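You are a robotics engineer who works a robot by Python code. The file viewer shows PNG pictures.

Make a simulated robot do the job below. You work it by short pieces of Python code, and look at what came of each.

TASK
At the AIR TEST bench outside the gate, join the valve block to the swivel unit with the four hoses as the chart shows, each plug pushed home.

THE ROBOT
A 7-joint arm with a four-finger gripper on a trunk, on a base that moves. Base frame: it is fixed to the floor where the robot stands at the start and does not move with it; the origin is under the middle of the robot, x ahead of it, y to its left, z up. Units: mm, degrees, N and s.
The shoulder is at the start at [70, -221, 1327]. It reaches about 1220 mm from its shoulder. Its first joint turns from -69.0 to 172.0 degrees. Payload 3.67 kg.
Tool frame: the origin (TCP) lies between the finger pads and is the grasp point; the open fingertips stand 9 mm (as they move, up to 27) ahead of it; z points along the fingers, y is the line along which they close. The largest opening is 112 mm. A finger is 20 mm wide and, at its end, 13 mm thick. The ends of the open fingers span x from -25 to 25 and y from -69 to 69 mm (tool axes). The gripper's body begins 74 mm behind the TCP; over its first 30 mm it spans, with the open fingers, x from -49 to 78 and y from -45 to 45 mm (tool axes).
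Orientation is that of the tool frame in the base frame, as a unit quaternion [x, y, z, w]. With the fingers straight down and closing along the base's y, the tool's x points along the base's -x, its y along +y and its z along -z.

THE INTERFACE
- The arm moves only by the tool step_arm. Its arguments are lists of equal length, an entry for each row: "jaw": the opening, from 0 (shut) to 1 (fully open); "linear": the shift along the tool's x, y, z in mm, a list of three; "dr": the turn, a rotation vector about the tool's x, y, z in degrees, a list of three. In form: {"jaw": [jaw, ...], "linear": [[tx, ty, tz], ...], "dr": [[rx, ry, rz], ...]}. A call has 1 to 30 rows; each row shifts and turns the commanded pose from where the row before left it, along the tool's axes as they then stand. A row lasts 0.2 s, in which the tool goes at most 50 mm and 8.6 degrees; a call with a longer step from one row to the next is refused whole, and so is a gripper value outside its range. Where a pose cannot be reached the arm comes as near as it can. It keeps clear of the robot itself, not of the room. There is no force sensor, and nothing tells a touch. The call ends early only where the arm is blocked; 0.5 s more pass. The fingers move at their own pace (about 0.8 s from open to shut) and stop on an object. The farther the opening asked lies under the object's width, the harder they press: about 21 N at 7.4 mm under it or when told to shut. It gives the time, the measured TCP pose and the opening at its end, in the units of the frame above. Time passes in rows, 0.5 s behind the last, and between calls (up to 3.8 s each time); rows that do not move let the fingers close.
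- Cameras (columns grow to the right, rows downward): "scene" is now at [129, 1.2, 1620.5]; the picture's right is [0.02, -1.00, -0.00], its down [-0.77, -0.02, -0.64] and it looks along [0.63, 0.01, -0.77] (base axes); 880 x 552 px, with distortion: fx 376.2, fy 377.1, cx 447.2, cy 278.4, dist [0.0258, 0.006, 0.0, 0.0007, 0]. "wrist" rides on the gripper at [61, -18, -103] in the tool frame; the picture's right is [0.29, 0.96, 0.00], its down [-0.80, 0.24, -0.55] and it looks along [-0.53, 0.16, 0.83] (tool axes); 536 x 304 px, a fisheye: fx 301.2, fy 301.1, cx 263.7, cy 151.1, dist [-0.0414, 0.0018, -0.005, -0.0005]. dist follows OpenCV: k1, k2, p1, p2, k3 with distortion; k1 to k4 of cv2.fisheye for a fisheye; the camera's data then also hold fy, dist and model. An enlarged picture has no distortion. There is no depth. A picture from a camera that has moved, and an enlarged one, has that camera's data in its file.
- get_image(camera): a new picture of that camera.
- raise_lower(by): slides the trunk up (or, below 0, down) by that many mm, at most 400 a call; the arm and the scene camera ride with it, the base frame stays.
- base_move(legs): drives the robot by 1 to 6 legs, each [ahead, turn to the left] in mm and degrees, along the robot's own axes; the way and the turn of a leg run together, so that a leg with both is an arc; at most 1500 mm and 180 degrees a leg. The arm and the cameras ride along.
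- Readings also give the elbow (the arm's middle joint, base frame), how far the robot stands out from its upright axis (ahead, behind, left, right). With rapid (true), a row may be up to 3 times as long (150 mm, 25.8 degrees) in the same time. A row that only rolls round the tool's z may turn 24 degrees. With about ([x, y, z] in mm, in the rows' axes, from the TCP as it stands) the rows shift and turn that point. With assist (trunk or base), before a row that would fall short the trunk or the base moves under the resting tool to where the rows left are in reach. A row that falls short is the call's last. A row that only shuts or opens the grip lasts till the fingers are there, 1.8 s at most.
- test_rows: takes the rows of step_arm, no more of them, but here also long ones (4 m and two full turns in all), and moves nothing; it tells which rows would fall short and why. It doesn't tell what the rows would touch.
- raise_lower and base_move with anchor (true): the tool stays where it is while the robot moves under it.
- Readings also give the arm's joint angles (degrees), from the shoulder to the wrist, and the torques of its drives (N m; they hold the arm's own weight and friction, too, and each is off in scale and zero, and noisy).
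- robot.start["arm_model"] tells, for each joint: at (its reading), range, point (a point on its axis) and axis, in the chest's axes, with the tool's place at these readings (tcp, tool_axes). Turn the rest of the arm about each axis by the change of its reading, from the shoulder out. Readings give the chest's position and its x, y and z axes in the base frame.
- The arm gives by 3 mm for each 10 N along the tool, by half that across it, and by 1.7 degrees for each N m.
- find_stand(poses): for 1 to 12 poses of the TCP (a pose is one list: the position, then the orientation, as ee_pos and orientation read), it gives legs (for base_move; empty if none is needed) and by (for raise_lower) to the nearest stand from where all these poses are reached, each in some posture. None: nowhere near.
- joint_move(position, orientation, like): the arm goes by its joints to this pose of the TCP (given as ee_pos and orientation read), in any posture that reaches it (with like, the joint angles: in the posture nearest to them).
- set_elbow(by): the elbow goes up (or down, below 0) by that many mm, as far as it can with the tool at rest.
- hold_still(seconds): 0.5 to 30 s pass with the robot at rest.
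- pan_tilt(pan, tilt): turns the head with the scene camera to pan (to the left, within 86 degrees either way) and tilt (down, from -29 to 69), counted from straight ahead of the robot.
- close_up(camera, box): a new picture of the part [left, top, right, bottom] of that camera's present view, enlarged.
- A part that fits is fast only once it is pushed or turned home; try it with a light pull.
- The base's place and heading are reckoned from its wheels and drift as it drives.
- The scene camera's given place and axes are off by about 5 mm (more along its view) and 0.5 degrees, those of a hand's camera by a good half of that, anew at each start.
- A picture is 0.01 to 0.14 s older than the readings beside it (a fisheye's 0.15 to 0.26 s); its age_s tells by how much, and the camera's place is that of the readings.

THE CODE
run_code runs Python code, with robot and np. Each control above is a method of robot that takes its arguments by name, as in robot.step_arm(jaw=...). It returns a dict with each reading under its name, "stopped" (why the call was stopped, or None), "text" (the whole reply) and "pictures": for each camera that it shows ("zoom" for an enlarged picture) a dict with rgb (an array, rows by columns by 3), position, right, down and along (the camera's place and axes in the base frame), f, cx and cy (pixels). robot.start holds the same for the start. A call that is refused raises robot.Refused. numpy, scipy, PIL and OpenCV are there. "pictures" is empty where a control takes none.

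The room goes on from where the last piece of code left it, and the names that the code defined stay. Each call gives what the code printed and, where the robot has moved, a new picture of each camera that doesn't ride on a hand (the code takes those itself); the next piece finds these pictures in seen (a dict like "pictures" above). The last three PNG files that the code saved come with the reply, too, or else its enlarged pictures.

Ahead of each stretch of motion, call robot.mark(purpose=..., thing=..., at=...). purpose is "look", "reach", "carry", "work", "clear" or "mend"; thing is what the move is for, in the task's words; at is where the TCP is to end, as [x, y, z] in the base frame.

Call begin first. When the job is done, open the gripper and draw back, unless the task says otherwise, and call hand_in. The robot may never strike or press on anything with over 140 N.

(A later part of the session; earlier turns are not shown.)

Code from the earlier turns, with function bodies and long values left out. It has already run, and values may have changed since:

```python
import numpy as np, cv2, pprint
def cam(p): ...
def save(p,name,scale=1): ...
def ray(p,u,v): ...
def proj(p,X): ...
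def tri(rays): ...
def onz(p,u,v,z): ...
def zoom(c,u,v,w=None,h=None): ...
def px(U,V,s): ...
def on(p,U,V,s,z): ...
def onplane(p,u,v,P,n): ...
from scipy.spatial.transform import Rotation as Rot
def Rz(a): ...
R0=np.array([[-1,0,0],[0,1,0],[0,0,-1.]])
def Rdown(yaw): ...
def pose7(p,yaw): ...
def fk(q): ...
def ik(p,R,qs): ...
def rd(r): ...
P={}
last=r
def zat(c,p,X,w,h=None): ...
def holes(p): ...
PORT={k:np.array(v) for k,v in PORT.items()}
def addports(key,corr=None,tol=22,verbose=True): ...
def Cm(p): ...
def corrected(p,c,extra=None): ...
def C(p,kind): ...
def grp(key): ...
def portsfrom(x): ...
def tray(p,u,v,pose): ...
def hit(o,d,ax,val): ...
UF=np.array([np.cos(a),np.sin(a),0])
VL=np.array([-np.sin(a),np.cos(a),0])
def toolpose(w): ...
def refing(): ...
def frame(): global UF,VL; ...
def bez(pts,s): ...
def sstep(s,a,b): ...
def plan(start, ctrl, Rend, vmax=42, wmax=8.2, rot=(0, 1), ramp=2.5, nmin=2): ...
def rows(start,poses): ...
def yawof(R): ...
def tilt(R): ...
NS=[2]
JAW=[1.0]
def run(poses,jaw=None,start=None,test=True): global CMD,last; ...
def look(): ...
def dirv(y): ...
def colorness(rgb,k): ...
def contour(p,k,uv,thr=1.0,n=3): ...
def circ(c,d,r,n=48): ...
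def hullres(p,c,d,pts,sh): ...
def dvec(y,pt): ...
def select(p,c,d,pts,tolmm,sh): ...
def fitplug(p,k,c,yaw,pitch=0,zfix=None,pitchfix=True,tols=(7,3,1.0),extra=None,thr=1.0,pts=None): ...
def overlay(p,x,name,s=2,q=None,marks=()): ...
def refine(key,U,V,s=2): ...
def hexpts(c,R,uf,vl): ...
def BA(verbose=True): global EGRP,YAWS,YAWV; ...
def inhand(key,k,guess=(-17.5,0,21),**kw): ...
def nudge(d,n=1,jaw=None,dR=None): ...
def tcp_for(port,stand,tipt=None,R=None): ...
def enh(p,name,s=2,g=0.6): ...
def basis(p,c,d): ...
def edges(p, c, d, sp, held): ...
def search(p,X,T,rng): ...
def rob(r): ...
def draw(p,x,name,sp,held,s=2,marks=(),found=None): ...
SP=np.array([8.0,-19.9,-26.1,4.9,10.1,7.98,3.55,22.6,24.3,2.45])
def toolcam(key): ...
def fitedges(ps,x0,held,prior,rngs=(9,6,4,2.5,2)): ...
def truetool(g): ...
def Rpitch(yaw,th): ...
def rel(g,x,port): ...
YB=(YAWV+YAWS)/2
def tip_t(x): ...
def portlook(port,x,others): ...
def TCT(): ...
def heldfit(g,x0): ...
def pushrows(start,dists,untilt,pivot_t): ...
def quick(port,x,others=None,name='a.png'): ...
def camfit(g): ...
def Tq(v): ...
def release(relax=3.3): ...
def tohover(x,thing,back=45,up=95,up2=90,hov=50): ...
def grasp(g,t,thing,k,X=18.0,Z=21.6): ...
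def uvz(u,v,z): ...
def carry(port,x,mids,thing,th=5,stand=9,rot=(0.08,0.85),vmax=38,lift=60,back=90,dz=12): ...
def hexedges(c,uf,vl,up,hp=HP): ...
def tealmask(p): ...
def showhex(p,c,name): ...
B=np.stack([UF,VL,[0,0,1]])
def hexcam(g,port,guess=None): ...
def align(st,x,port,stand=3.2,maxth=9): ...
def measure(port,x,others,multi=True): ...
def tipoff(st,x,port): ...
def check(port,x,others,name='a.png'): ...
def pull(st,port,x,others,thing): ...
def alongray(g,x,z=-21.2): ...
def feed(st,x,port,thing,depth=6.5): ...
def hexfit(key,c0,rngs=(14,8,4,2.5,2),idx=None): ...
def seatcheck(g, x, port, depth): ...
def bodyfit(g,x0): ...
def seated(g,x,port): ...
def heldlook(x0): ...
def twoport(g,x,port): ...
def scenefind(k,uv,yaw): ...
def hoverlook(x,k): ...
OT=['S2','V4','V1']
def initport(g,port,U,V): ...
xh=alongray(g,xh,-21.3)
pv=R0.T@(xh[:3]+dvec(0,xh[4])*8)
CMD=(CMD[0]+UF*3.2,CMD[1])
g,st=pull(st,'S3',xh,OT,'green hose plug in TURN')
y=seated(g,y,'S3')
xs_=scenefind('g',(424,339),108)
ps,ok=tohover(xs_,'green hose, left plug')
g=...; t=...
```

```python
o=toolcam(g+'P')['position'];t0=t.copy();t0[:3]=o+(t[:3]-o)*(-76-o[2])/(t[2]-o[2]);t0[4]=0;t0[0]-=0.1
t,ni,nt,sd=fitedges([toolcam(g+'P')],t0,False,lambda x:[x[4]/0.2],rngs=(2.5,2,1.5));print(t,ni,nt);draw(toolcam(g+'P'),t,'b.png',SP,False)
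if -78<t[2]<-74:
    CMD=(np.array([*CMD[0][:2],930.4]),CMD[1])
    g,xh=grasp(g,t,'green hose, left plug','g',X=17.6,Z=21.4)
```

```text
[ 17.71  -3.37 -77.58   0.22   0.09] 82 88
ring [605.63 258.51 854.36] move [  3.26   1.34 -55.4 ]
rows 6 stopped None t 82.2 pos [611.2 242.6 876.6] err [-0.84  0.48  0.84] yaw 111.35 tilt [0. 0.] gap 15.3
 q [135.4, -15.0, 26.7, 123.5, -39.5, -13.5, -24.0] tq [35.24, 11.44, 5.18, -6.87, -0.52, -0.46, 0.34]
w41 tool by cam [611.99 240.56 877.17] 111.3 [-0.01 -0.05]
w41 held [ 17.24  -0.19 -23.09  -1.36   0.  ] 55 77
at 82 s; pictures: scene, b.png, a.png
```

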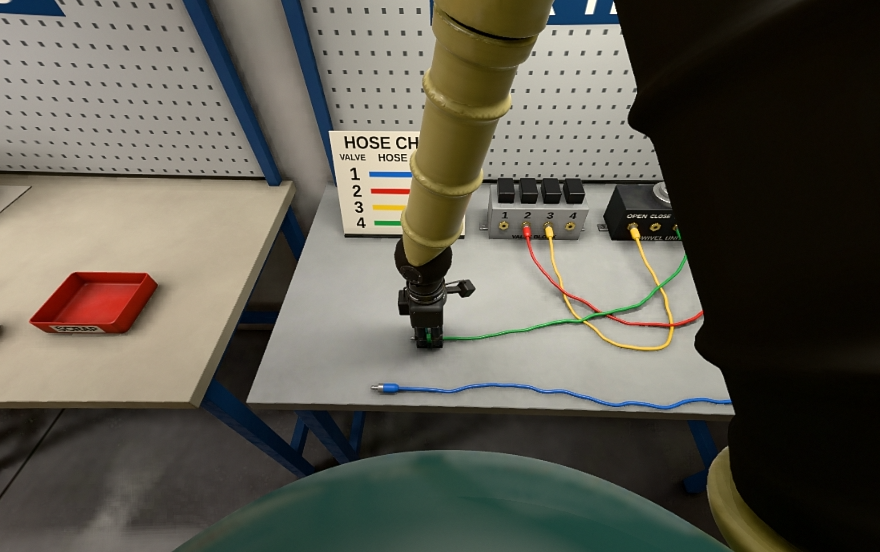

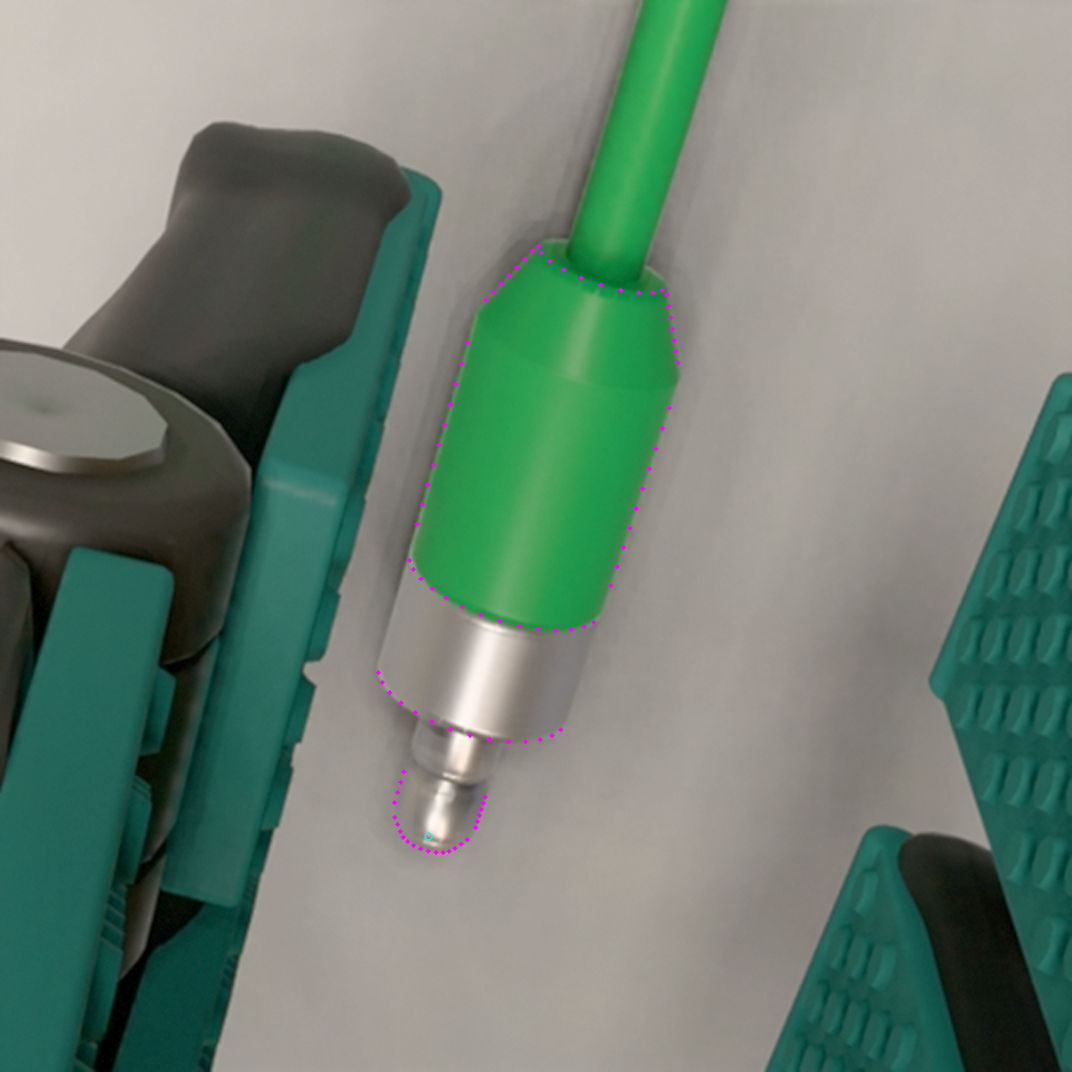

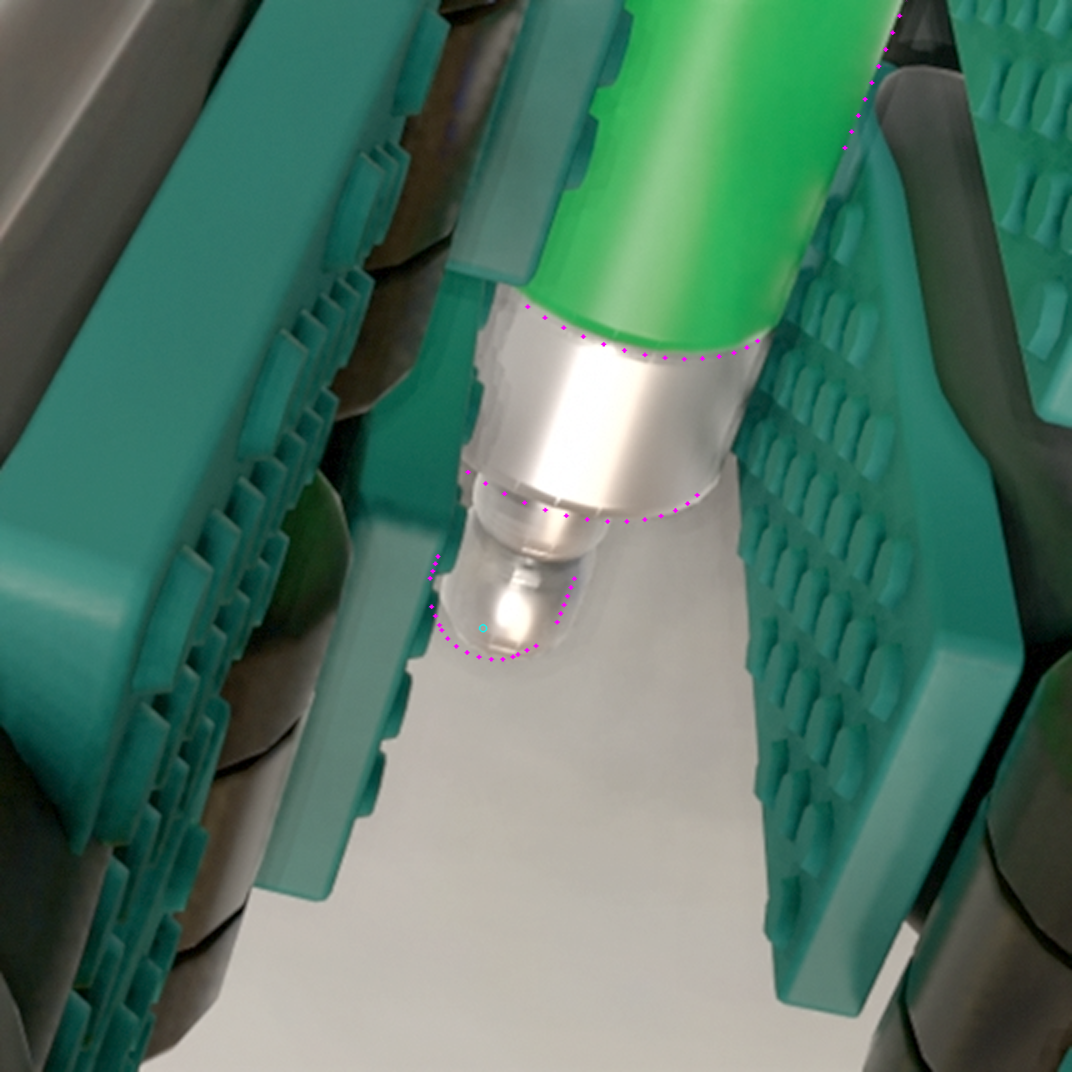

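```python
for x0 in ([15.7,-0.2,-21.3,0,0],[16.6,-0.1,-22.6,0,0]):
    x,ni,nt,sd=fitedges([toolcam(g+'Q'),toolcam(g+'T')],x0,True,lambda x:[x[3]/0.4,(x[1]+0.2)/0.3,x[4]/0.3],rngs=(3,2,2));print(x,ni,nt)
xh=alongray(g,x,-21.8);xh[3:]=0;xg_=xh.copy();print(xh)
def carry(port,x,mids,thing,th=0,stand=8,rot=(0.08,0.85),vmax=38,lift=60,back=90,dz=12):
    xg=x.copy();xg[4]=th;xg[3]=0;Rg=Rpitch(YB,th);T=PORT[port]-stand*UF-Rg@tip_t(xg)
    tp=toolpose(P['w%d'%NS[0]]);st=((tp[0]+rd(last)[0]+CMD[0])/3,Rot.from_matrix([tp[1],rd(last)[1],CMD[1]]).mean().as_matrix())
    robot.mark(purpose='carry',thing=thing,at=Tq(T+UF*(stand+14)))
    ps=plan(st,[st[0]+[0,0,lift]]+mids+[T-UF*back+[0,0,dz],T],Rg,rot=rot,vmax=vmax,ramp=3);ps.append(ps[-1])
    print([(round(p[0]@UF),round(p[0]@VL),round(p[0][2]),round(yawof(p[1])-YB)) for p in ps])
    L_,D_=rows(st,ps);t=robot.test_rows(jaw=[JAW[0]]*len(L_),linear=L_,dr=D_);print(t['text'][:300])
    if t['text'].startswith('every row'): run(ps,start=st,test=False);return True
OT=['S2','V1']
if carry('V4',xh,[uvz(700,-230,1010)],'green hose, left plug to valve 4',back=110,dz=45,lift=90,rot=(0.08,0.8)):
    g,xh,st=measure('V4',xh,OT);save(P[g],'w.png',1.5)
```

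```text
[ 15.36  -0.4  -20.87  -0.05  -0.45] 77 95
[ 15.59  -0.35 -21.24  -0.27  -0.57] 74 96
[ 15.92  -0.26 -21.8    0.     0.  ]
[(657, 24, 883, 92), (658, 18, 899, 92), (662, -1, 921, 89), (669, -30, 940, 82), (676, -57, 952, 75), (684, -81, 959, 67), (691, -104, 965, 59), (699, -125, 969, 51), (708, -147, 972, 44), (718, -168, 973, 36), (729, -189, 974, 28), (743, -210, 973, 20), (760, -233, 969, 13), (783, -256, 962, 5), (812, -275, 952, 0), (843, -287, 939, 0), (870, -292, 928, 0), (887, -292, 921, 0), (892, -293, 919, 0), (892, -293, 919, 0)]
every row is in reach
rows 20 stopped None t 86.4 pos [939.1  20.1 915.6] err [ 0.38 -0.56 -3.2 ] yaw 19.45 tilt [ 0.13 -0.09] gap 15.3
 q [131.0, 7.1, 1.1, 101.6, -11.0, -29.5, 4.8] tq [51.5, -5.06, 4.77, -12.36, -0.53, -0.34, 0.42]
held [ 13.68  -0.8  -18.51   1.1   -0.85] 82 98
w42 ports ['V1'] pose corr [-1.98  0.69  0.72  0.03  0.01  0.03] cost 2.7
 ports corr [-1.64  1.31  0.72]
w42 tip-port (u,v,z) [-11.47  -0.17  -0.69] ring [-35.76  -0.73  -0.39] plug yaw,pitch 1.3 -0.7
w42 hex corr [-3.47  0.21  2.61] 57 71
w42 tip-port (u,v,z) [-13.29  -1.38   1.2 ] ring [-37.58  -1.93   1.51] plug yaw,pitch 1.3 -0.7
lag [-3.09 -1.43 -1.81] tilt [-0.03 -0.13]
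at 86 s; pictures: scene, a.png, w.png
```

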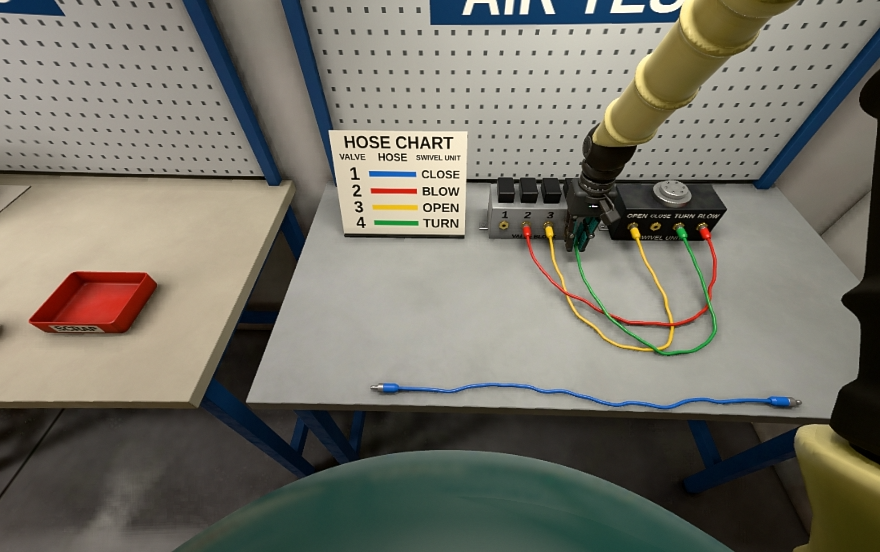

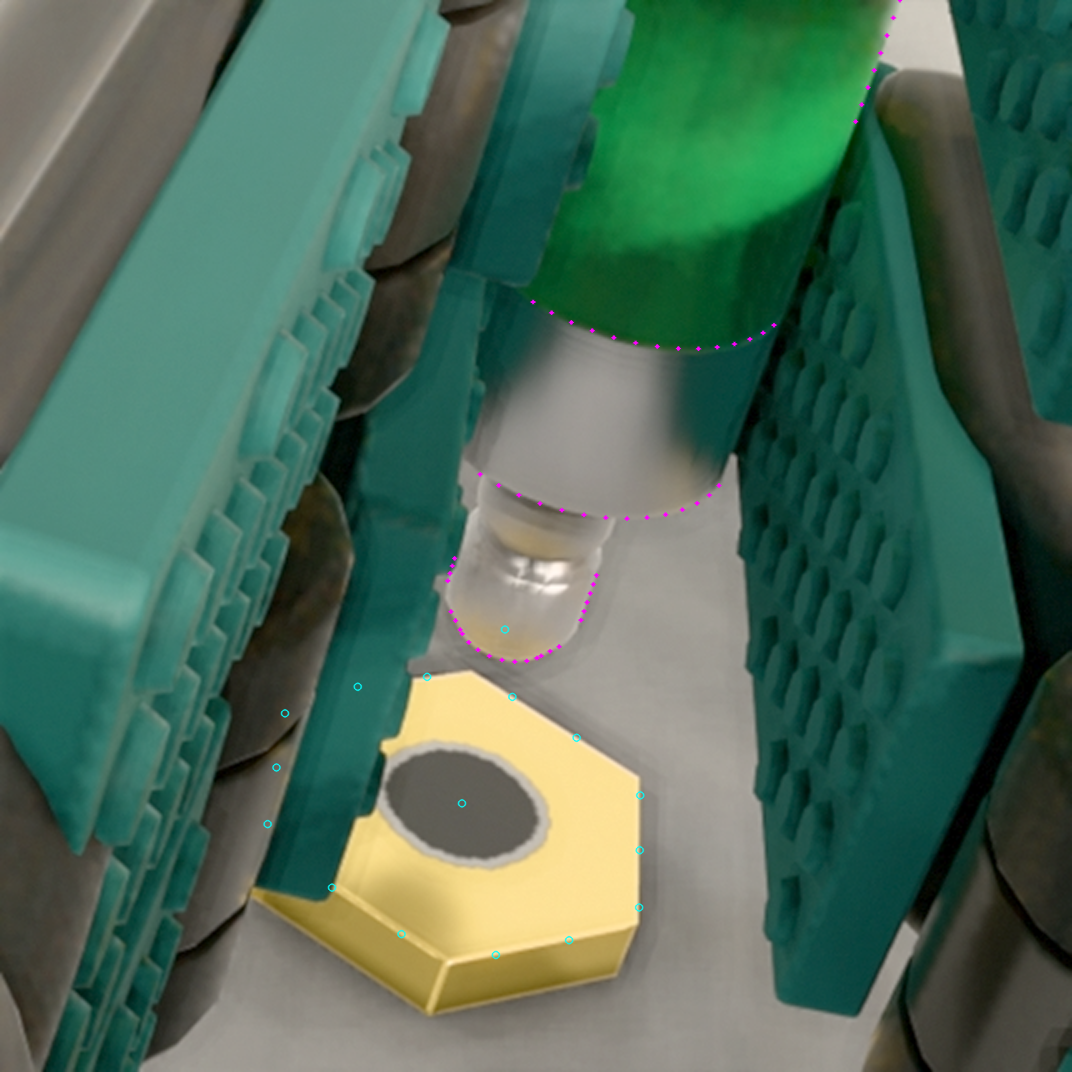

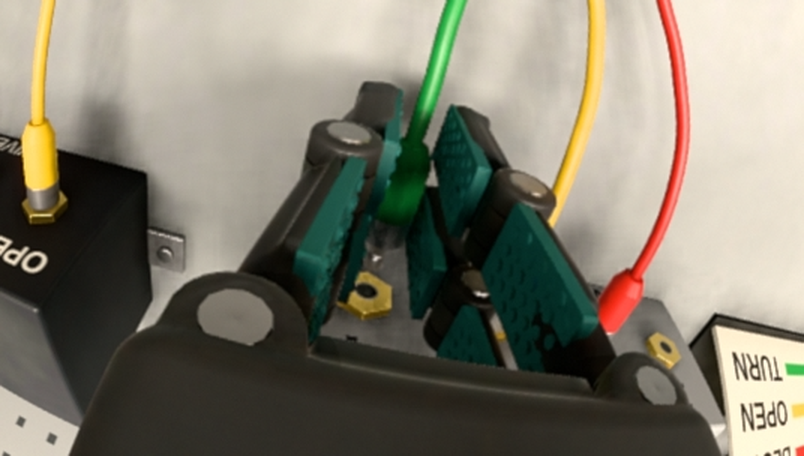

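```python
x0=alongray(g,xh,-21.3);x0[4]=0
x,ni,nt,sd=fitedges([toolcam(g+'Q'),toolcam(g+'T')],x0,True,lambda x:[x[3]/0.8,(x[1]+0.2)/0.3,x[4]/0.5,(x[2]+21.3)/0.15],rngs=(3,2,2));print(x,ni,nt)
draw(toolcam(g+'Q'),x,'a.png',SP,True);draw(toolcam(g+'T'),x,'b.png',SP,True)
xh=x;st=twoport(g,xh,'V4');print('lag',B@(st[0]-CMD[0]))
```

```text
[ 15.58  -0.23 -21.27   0.66   0.08] 82 101
w42 hex corr [-3.64  0.17  2.81] 55 71
w42 ports ['V1', 'V4'] pose corr [-2.22 -0.19  1.23  0.03  0.02  0.02] cost 3.3
w42 tip-port (u,v,z) [-10.08  -0.53  -2.53] ring [-34.37  -0.91  -2.62] plug yaw,pitch 0.9 0.2
w42 tip-port (u,v,z) [-10.52  -0.65  -2.05] ring [-34.82  -1.02  -2.14] plug yaw,pitch 0.9 0.2
lag [-2.23 -1.12 -2.71]
at 86 s; pictures: a.png, b.png
```

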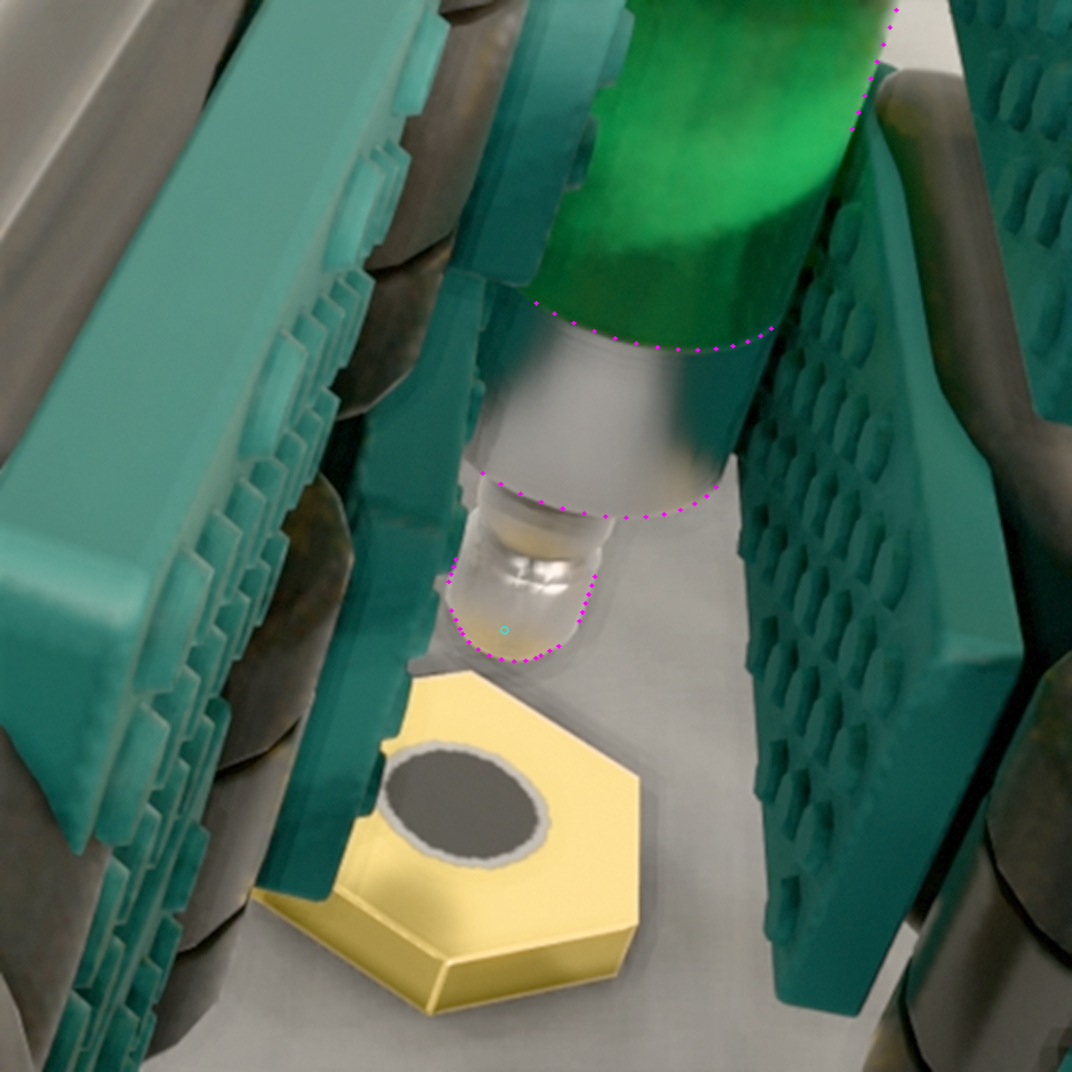

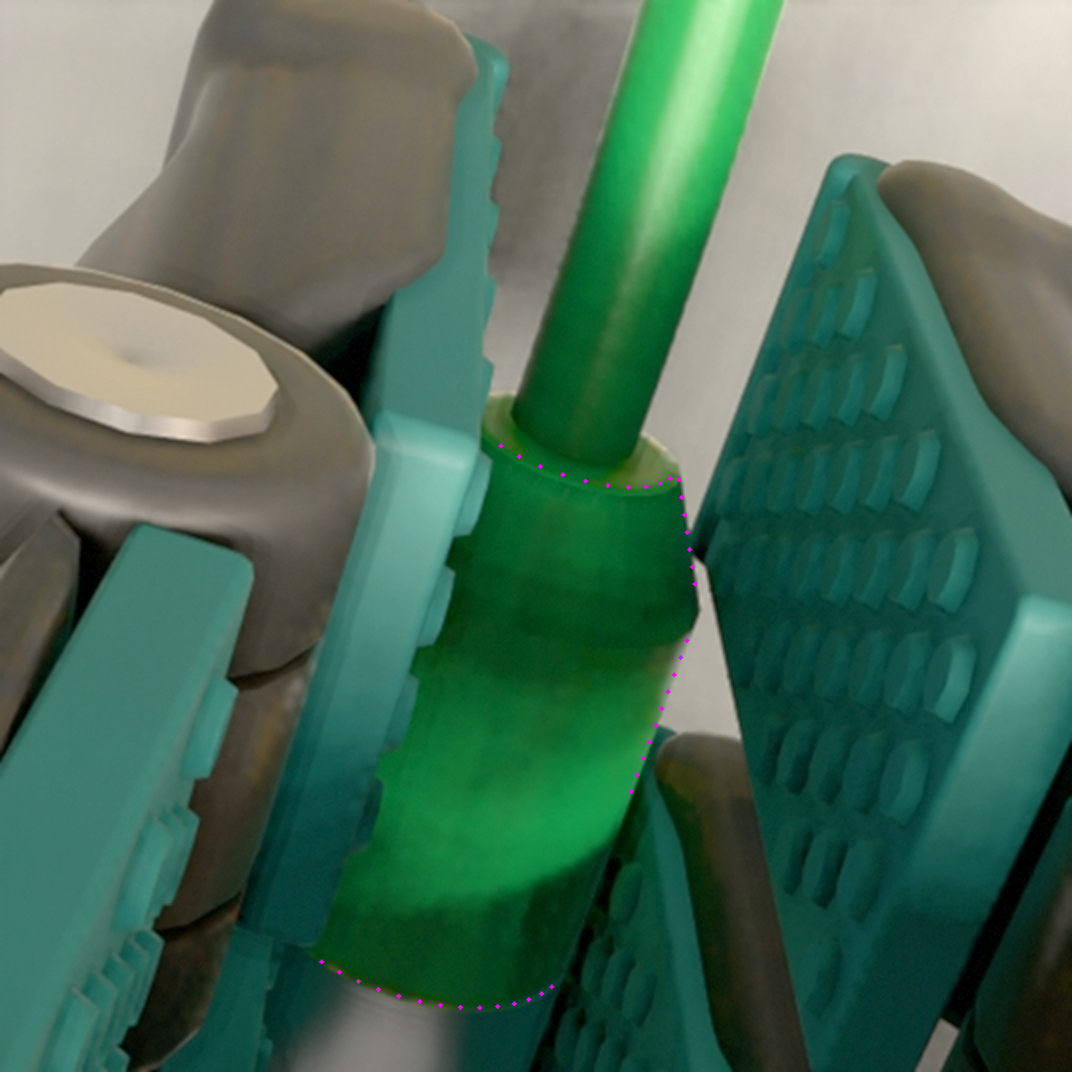

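```python
feed(st,xh,'V4','green hose plug into valve 4')
g,st=check('V4',xh,OT);c,p=seatcheck(g,xh,'V4',4.8)
```

```text
rows 5 stopped None t 87.7 pos [953.1  27.4 918.5] err [0.27 2.26 0.36] yaw 19.23 tilt [0.21 0.15] gap 15.3
 q [130.2, 6.8, 1.3, 99.1, -10.7, -31.4, 5.0] tq [52.49, -8.18, 6.5, -15.33, -0.08, 0.51, 0.23]
w43 ports ['V1'] pose corr [-2.3  -0.11 -0.45 -0.01  0.02  0.03] cost 2.6
w43 tip-port (u,v,z) [ 5.67  1.37 -0.65] ring [-18.63   1.16  -0.67] plug yaw,pitch 0.5 0.1
lag [-0.78  1.72 -0.54] tilt [0.15 0.02]
nut fit 25 27 shift from guess [ 0.35  0.04 -0.89] depth 4.45 tcp-cmd [-2.    0.37  0.99]
at 88 s; pictures: scene, a.png
```

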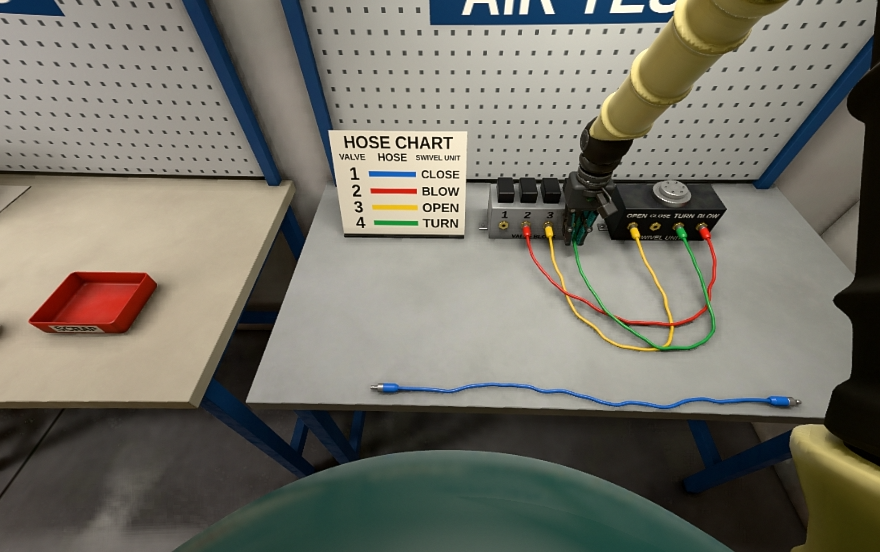

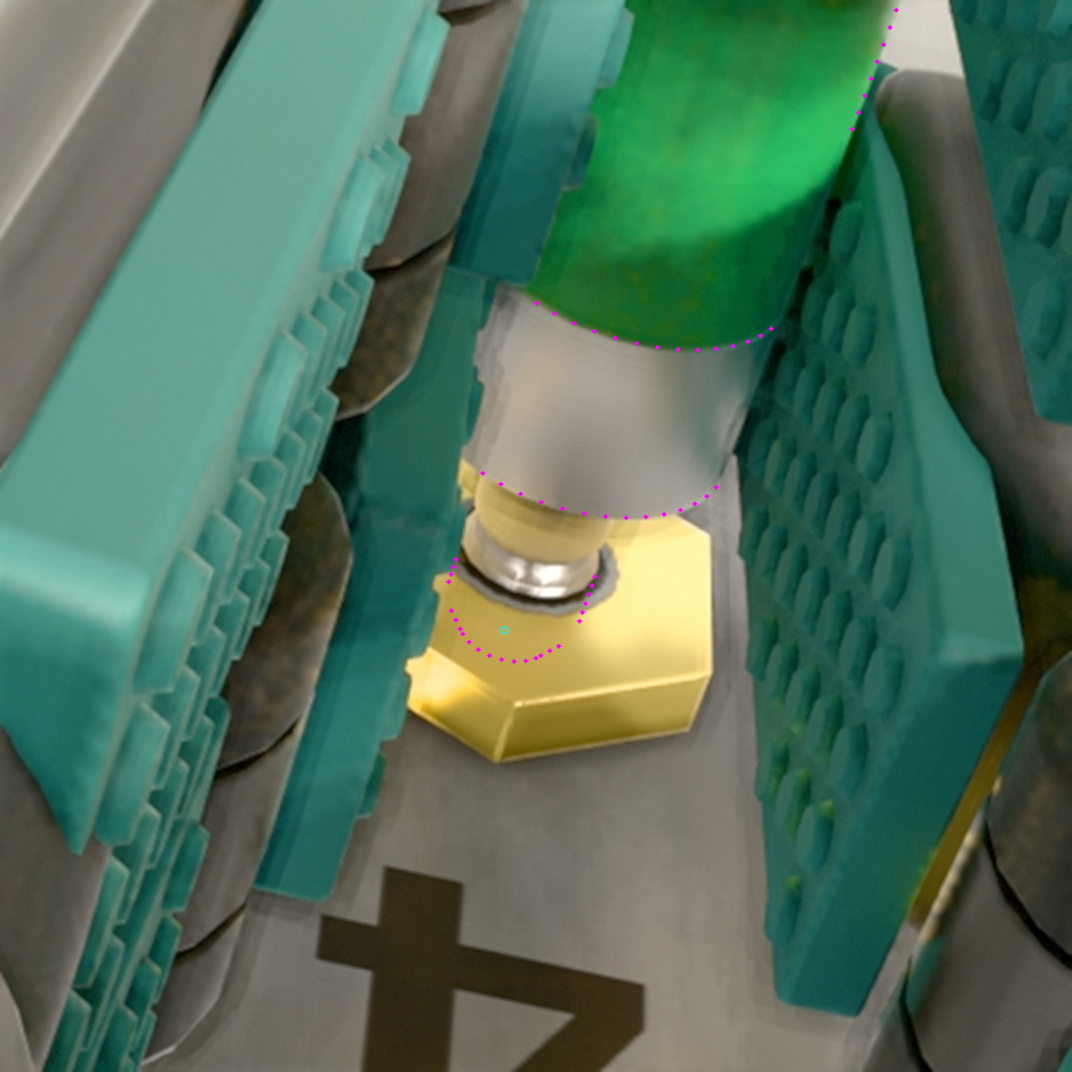

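```python
pv=R0.T@(xh[:3]+dvec(0,xh[4])*8)
run(pushrows(CMD,[3.5,8,12,15.5,17.3],[0,0,0.3,0.7,1.0],pv),test=False)
g,st=check('V4',xh,OT);y=seated(g,xh,'V4')
```

```text
rows 5 stopped None t 89.0 pos [959.9  28.4 919.9] err [-8.9  -2.37  2.18] yaw 19.34 tilt [0.26 0.51] gap 15.3
 q [129.3, 6.8, 1.5, 97.2, -10.6, -33.1, 4.7] tq [59.73, -6.7, 8.2, -39.83, -0.54, 5.95, 0.25]
w44 ports ['V1'] pose corr [-0.7  -0.11 -0.27 -0.01  0.01  0.01] cost 0.4
w44 tip-port (u,v,z) [13.49 -0.67  0.52] ring [-10.8   -0.93   0.74] plug yaw,pitch 0.6 -0.5
lag [-9.66 -0.41  1.45] tilt [0.14 0.61]
w44 body [ 15.39  -0.32 -21.     0.17   0.25]
nut fit 16 20 shift from guess [-0.84  0.07  0.54] depth 14.84 tcp-cmd [-8.14  0.52 -0.04]
at 89 s; pictures: scene, a.png
```

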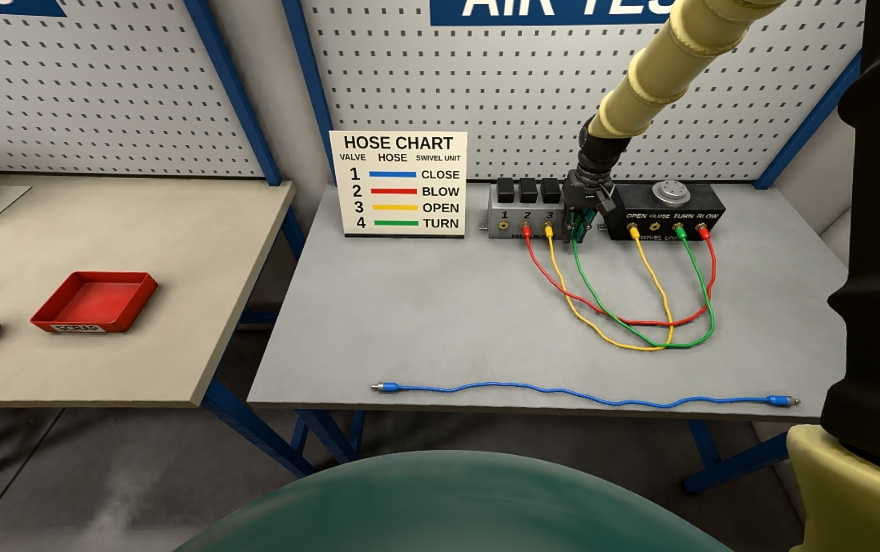

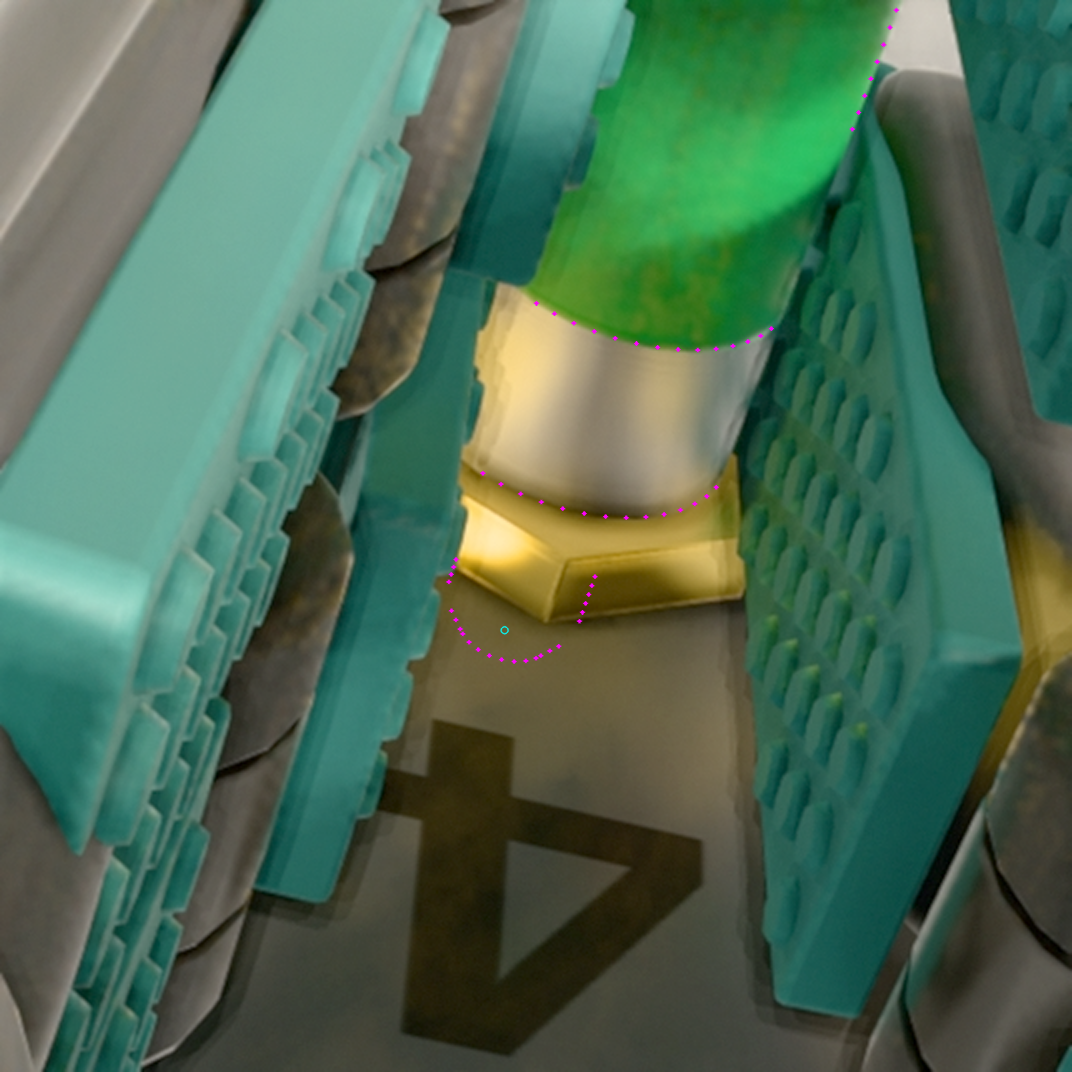

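```python
g,st=pull(st,'V4',xh,OT,'green hose plug in valve 4');y=seated(g,y,'V4')
xs_=scenefind('b',(781,402),-71)
```

```text
rows 3 stopped None t 89.9 pos [959.5  28.3 919.5] err [3.12 1.91 1.44] yaw 19.34 tilt [ 0.17 -0.32] gap 15.3
 q [129.9, 6.7, 1.4, 98.3, -10.6, -31.7, 4.9] tq [52.32, -8.13, 6.76, -14.7, 0.26, -0.17, 0.28]
w45 ports ['V1'] pose corr [ 0.62  0.21  0.45  0.01 -0.01 -0.01] cost 0.5
w45 tip-port (u,v,z) [14.02 -0.14  0.27] ring [-10.28  -0.37   0.18] plug yaw,pitch 0.5 0.2
lag [3.75 0.16 0.34] tilt [ 0.09 -0.15]
w45 body [ 15.31  -0.32 -20.93   0.18   0.16]
nut fit 14 19 shift from guess [-0.69 -0.04  0.57] depth 14.69 tcp-cmd [ 4.7   0.64 -0.79]
scene hull [ 714.64 -383.49  854.3   -71.      0.  ] 304 0.08
scene edges [ 714.88 -383.57  854.3   -70.81    0.  ] 93 96 uv 547 -599
at 90 s; pictures: scene, a.png, s.png
```

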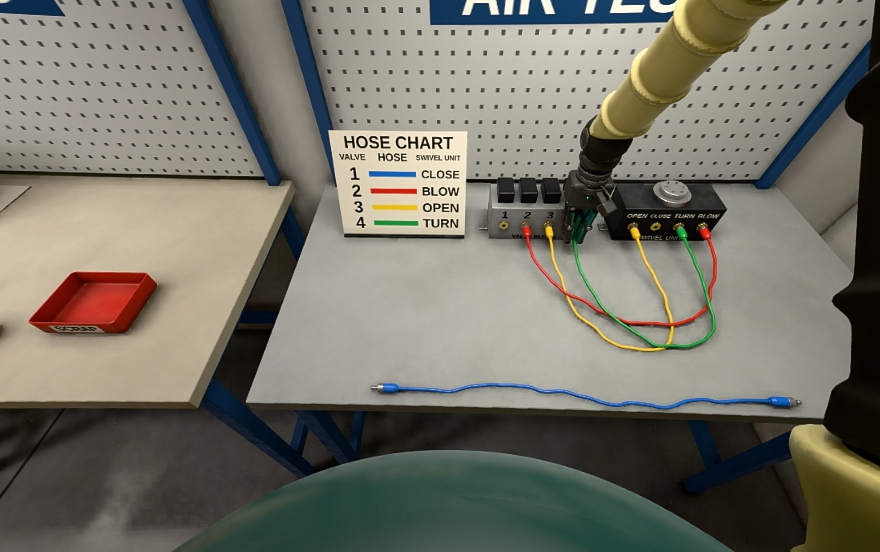

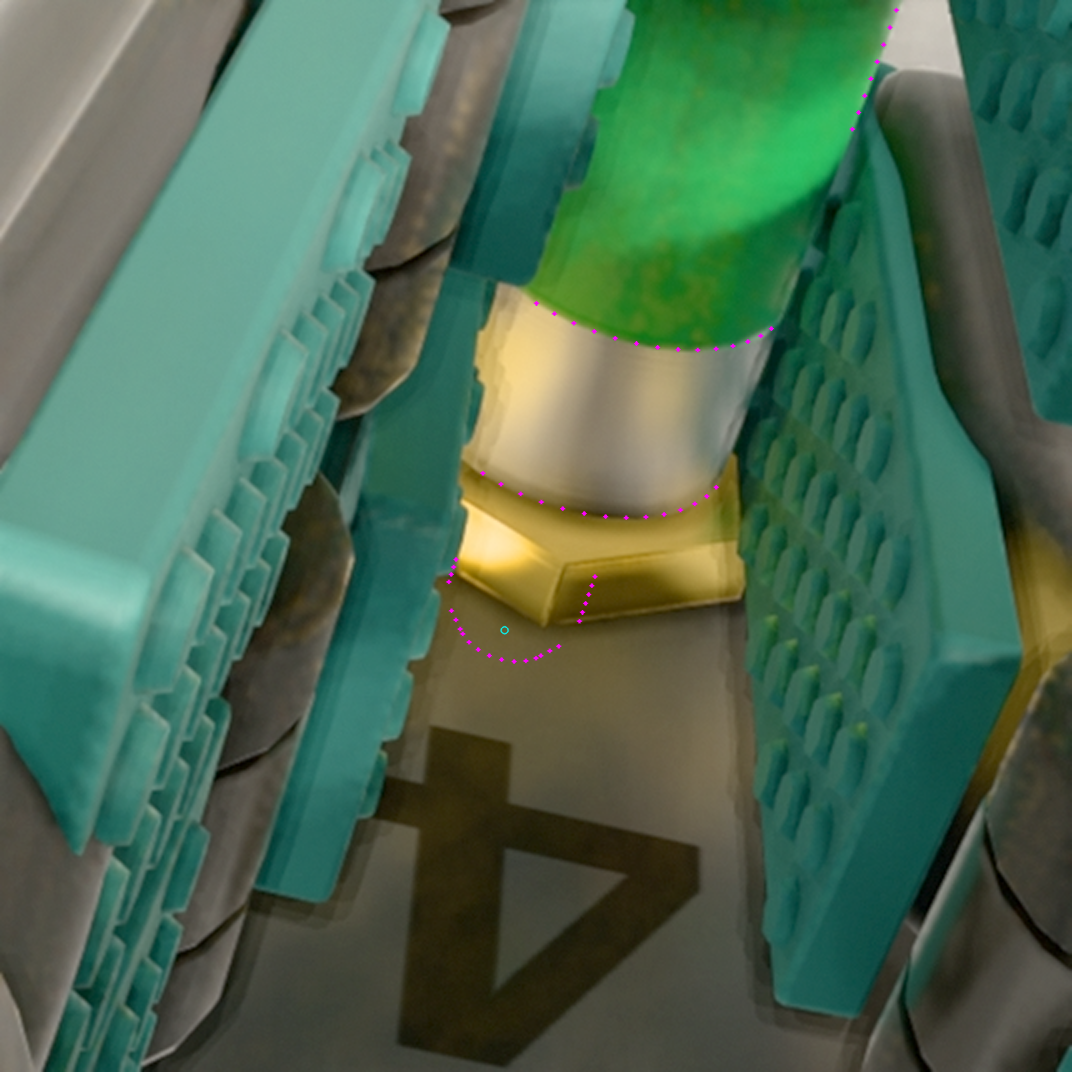

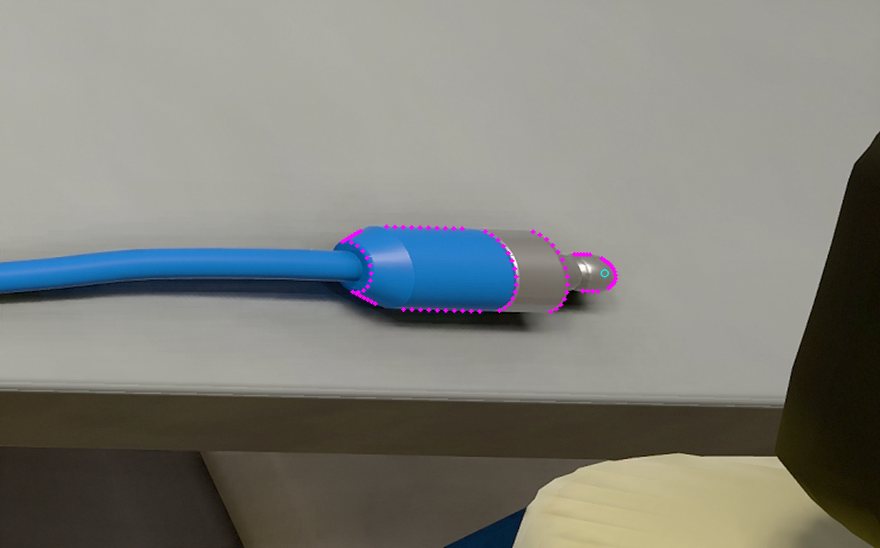

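```python
run(pushrows(CMD,[-3.5],[0],pv),test=False)
g,st=check('V4',xh,OT);y=seated(g,y,'V4')
```

```text
rows 1 stopped None t 90.3 pos [961.1  27.4 917.8] err [ 8.02  2.17 -0.26] yaw 19.34 tilt [ 0.32 -0.53] gap 15.3
 q [130.1, 6.6, 1.3, 98.6, -10.7, -31.1, 4.9] tq [48.87, -5.52, 5.92, -6.22, -0.1, -2.38, 0.36]
w46 ports ['V1'] pose corr [-0.15  0.29  0.43  0.01  0.    0.  ] cost 0.2
w46 tip-port (u,v,z) [14.17  0.22  0.14] ring [-10.12  -0.08  -0.11] plug yaw,pitch 0.7 0.6
lag [ 7.27  0.46 -0.04] tilt [ 0.22 -0.51]
w46 body [ 15.23  -0.32 -20.82   0.33  -0.02]
nut fit 15 19 shift from guess [-0.69 -0.02  0.55] depth 14.69 tcp-cmd [ 8.14  0.59 -1.01]
at 90 s; pictures: scene, a.png
```

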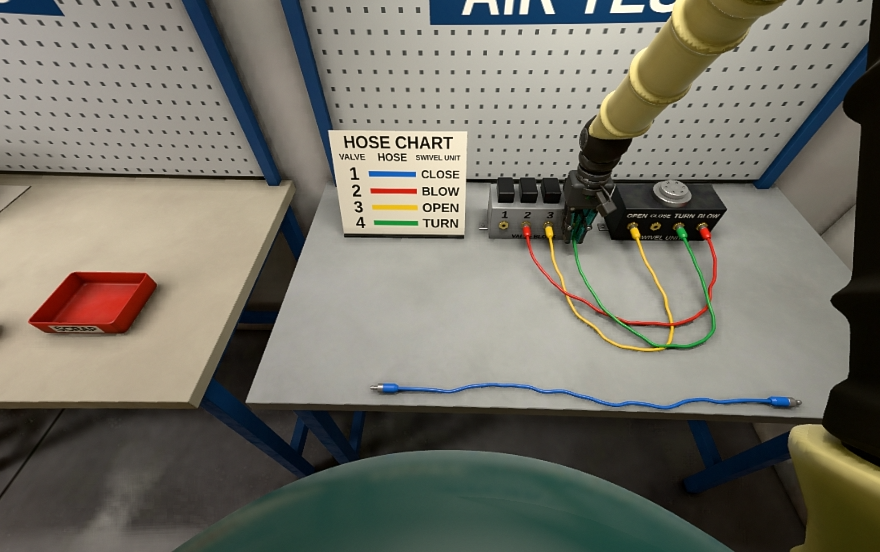

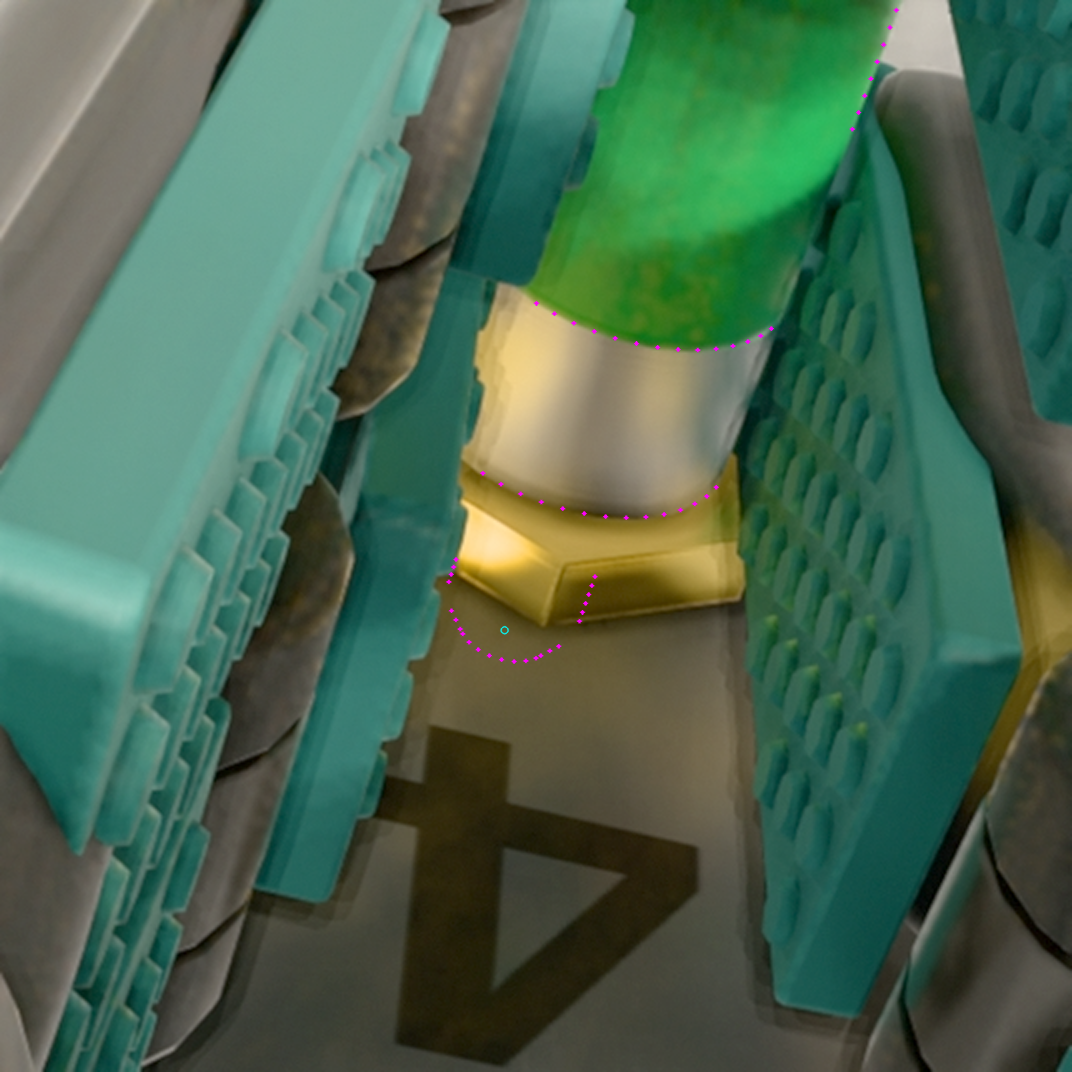

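```python
CMD=(CMD[0]+UF*3.8,CMD[1])  # bookkeeping only
release(4.0)
CMD=(0.5*(CMD[0]+rd(last)[0]),Rot.from_matrix([CMD[1],rd(last)[1]]).mean().as_matrix())
ps,ok=tohover(xs_,'blue hose, right plug')
print([(round(p[0]@UF),round(p[0]@VL),round(p[0][2])) for p in ps])
if ok:
    run(ps+[ps[-1]],test=False);g,t=hoverlook(xs_,'b')
```

```text
rows 2 stopped None t 91.2 pos [958.4  29.2 917.5] err [-2.03  1.38 -0.56] yaw 19.34 tilt [ 0.25 -0.07] gap 35.0
 q [129.9, 6.6, 1.4, 98.3, -10.6, -31.8, 4.8] tq [51.06, -4.84, 4.96, -14.23, -0.56, -0.35, 0.42]
17 every row is in reach
[(913, -292, 926), (902, -295, 950), (872, -310, 973), (837, -332, 985), (806, -355, 991), (780, -375, 994), (756, -394, 996), (733, -413, 996), (711, -432, 996), (689, -451, 994), (666, -471, 992), (643, -492, 988), (617, -516, 982), (587, -543, 972), (560, -569, 954), (548, -580, 935), (547, -581, 926)]
rows 18 stopped None t 95.0 pos [ 708.6 -366.1  925.7] err [-0.36  0.47 -0.6 ] yaw -70.62 tilt [ 0.25 -0.04] gap 35.0
 q [149.2, 24.2, -38.5, 131.0, 11.8, -11.1, 34.1] tq [29.08, -28.02, 3.0, -6.33, -0.37, -0.32, 0.48]
w47 tool by cam [ 710.43 -365.52  924.95] -70.71 [0.32 0.06]
hull [ 17.7    1.3  -75.53  -0.22   0.  ] edges [ 15.04   0.41 -69.52  -0.09  -0.5 ] 82 91
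z of TCP: cmd 926.3 ee 925.7 cam 925.0 by size 923.8
at 95 s; pictures: scene, a.png
```

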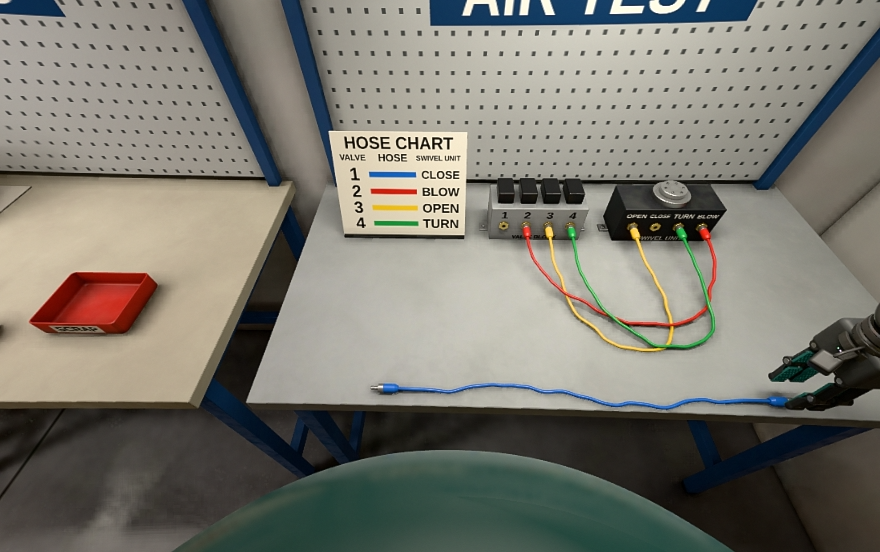

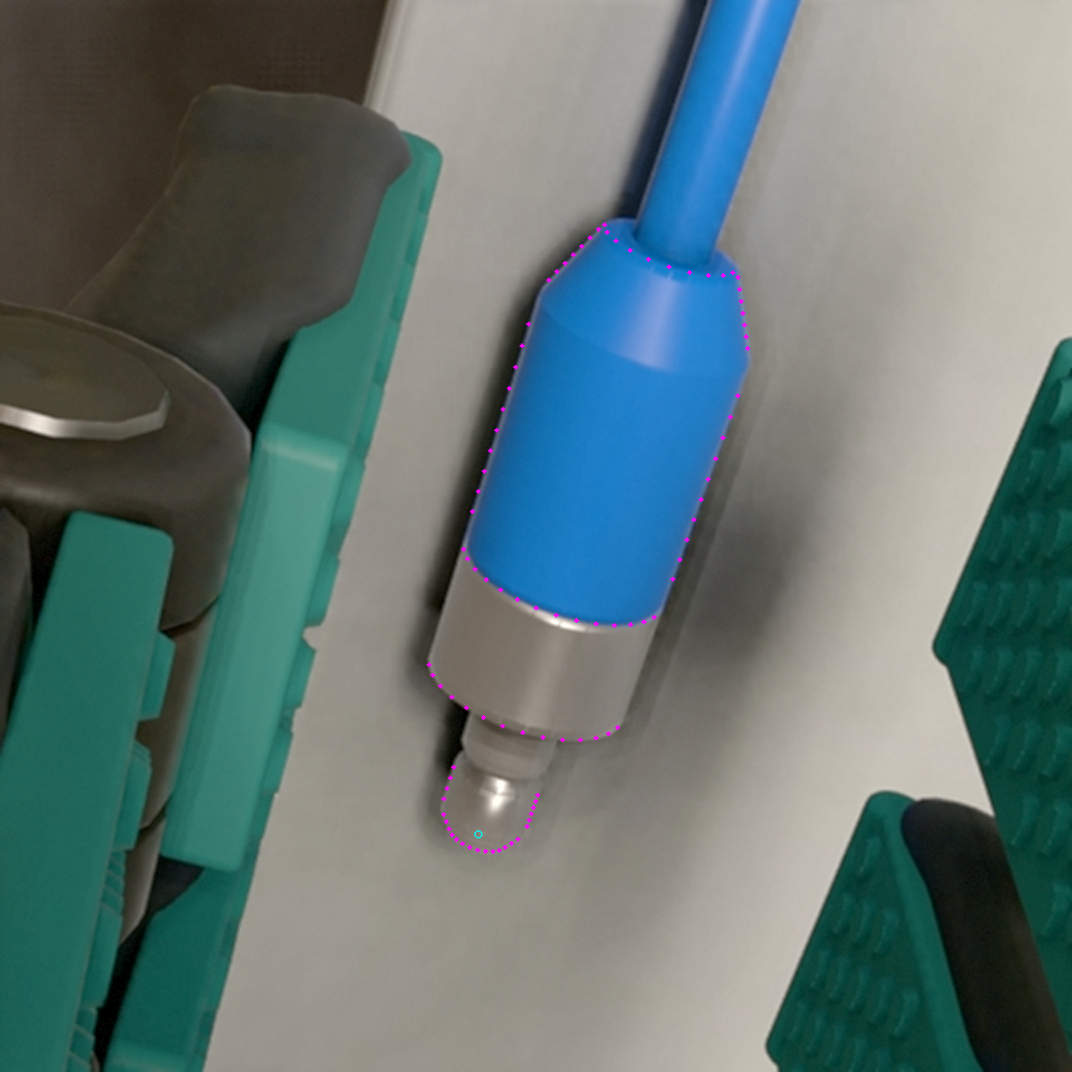

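```python
g,xh=grasp(g,t,'blue hose, right plug','b',X=17.1,Z=21.2)
```

```text
ring [ 714.71 -380.26  854.28] move [ -0.43   1.7  -49.25]
rows 6 stopped None t 97.0 pos [ 709.1 -364.6  877.4] err [ 0.01 -0.49  1.92] yaw -70.72 tilt [-0.25  0.04] gap 16.2
 q [144.5, 28.7, -35.5, 130.0, 12.1, -5.7, 33.7] tq [29.98, -25.21, 3.06, -4.2, -0.43, -0.48, 0.42]
w48 tool by cam [ 709.74 -364.25  876.38] -70.72 [-0.14  0.18]
w48 held [ 16.92  -0.22 -21.27  -0.3   -0.06] 93 101
at 97 s; pictures: scene, a.png
```

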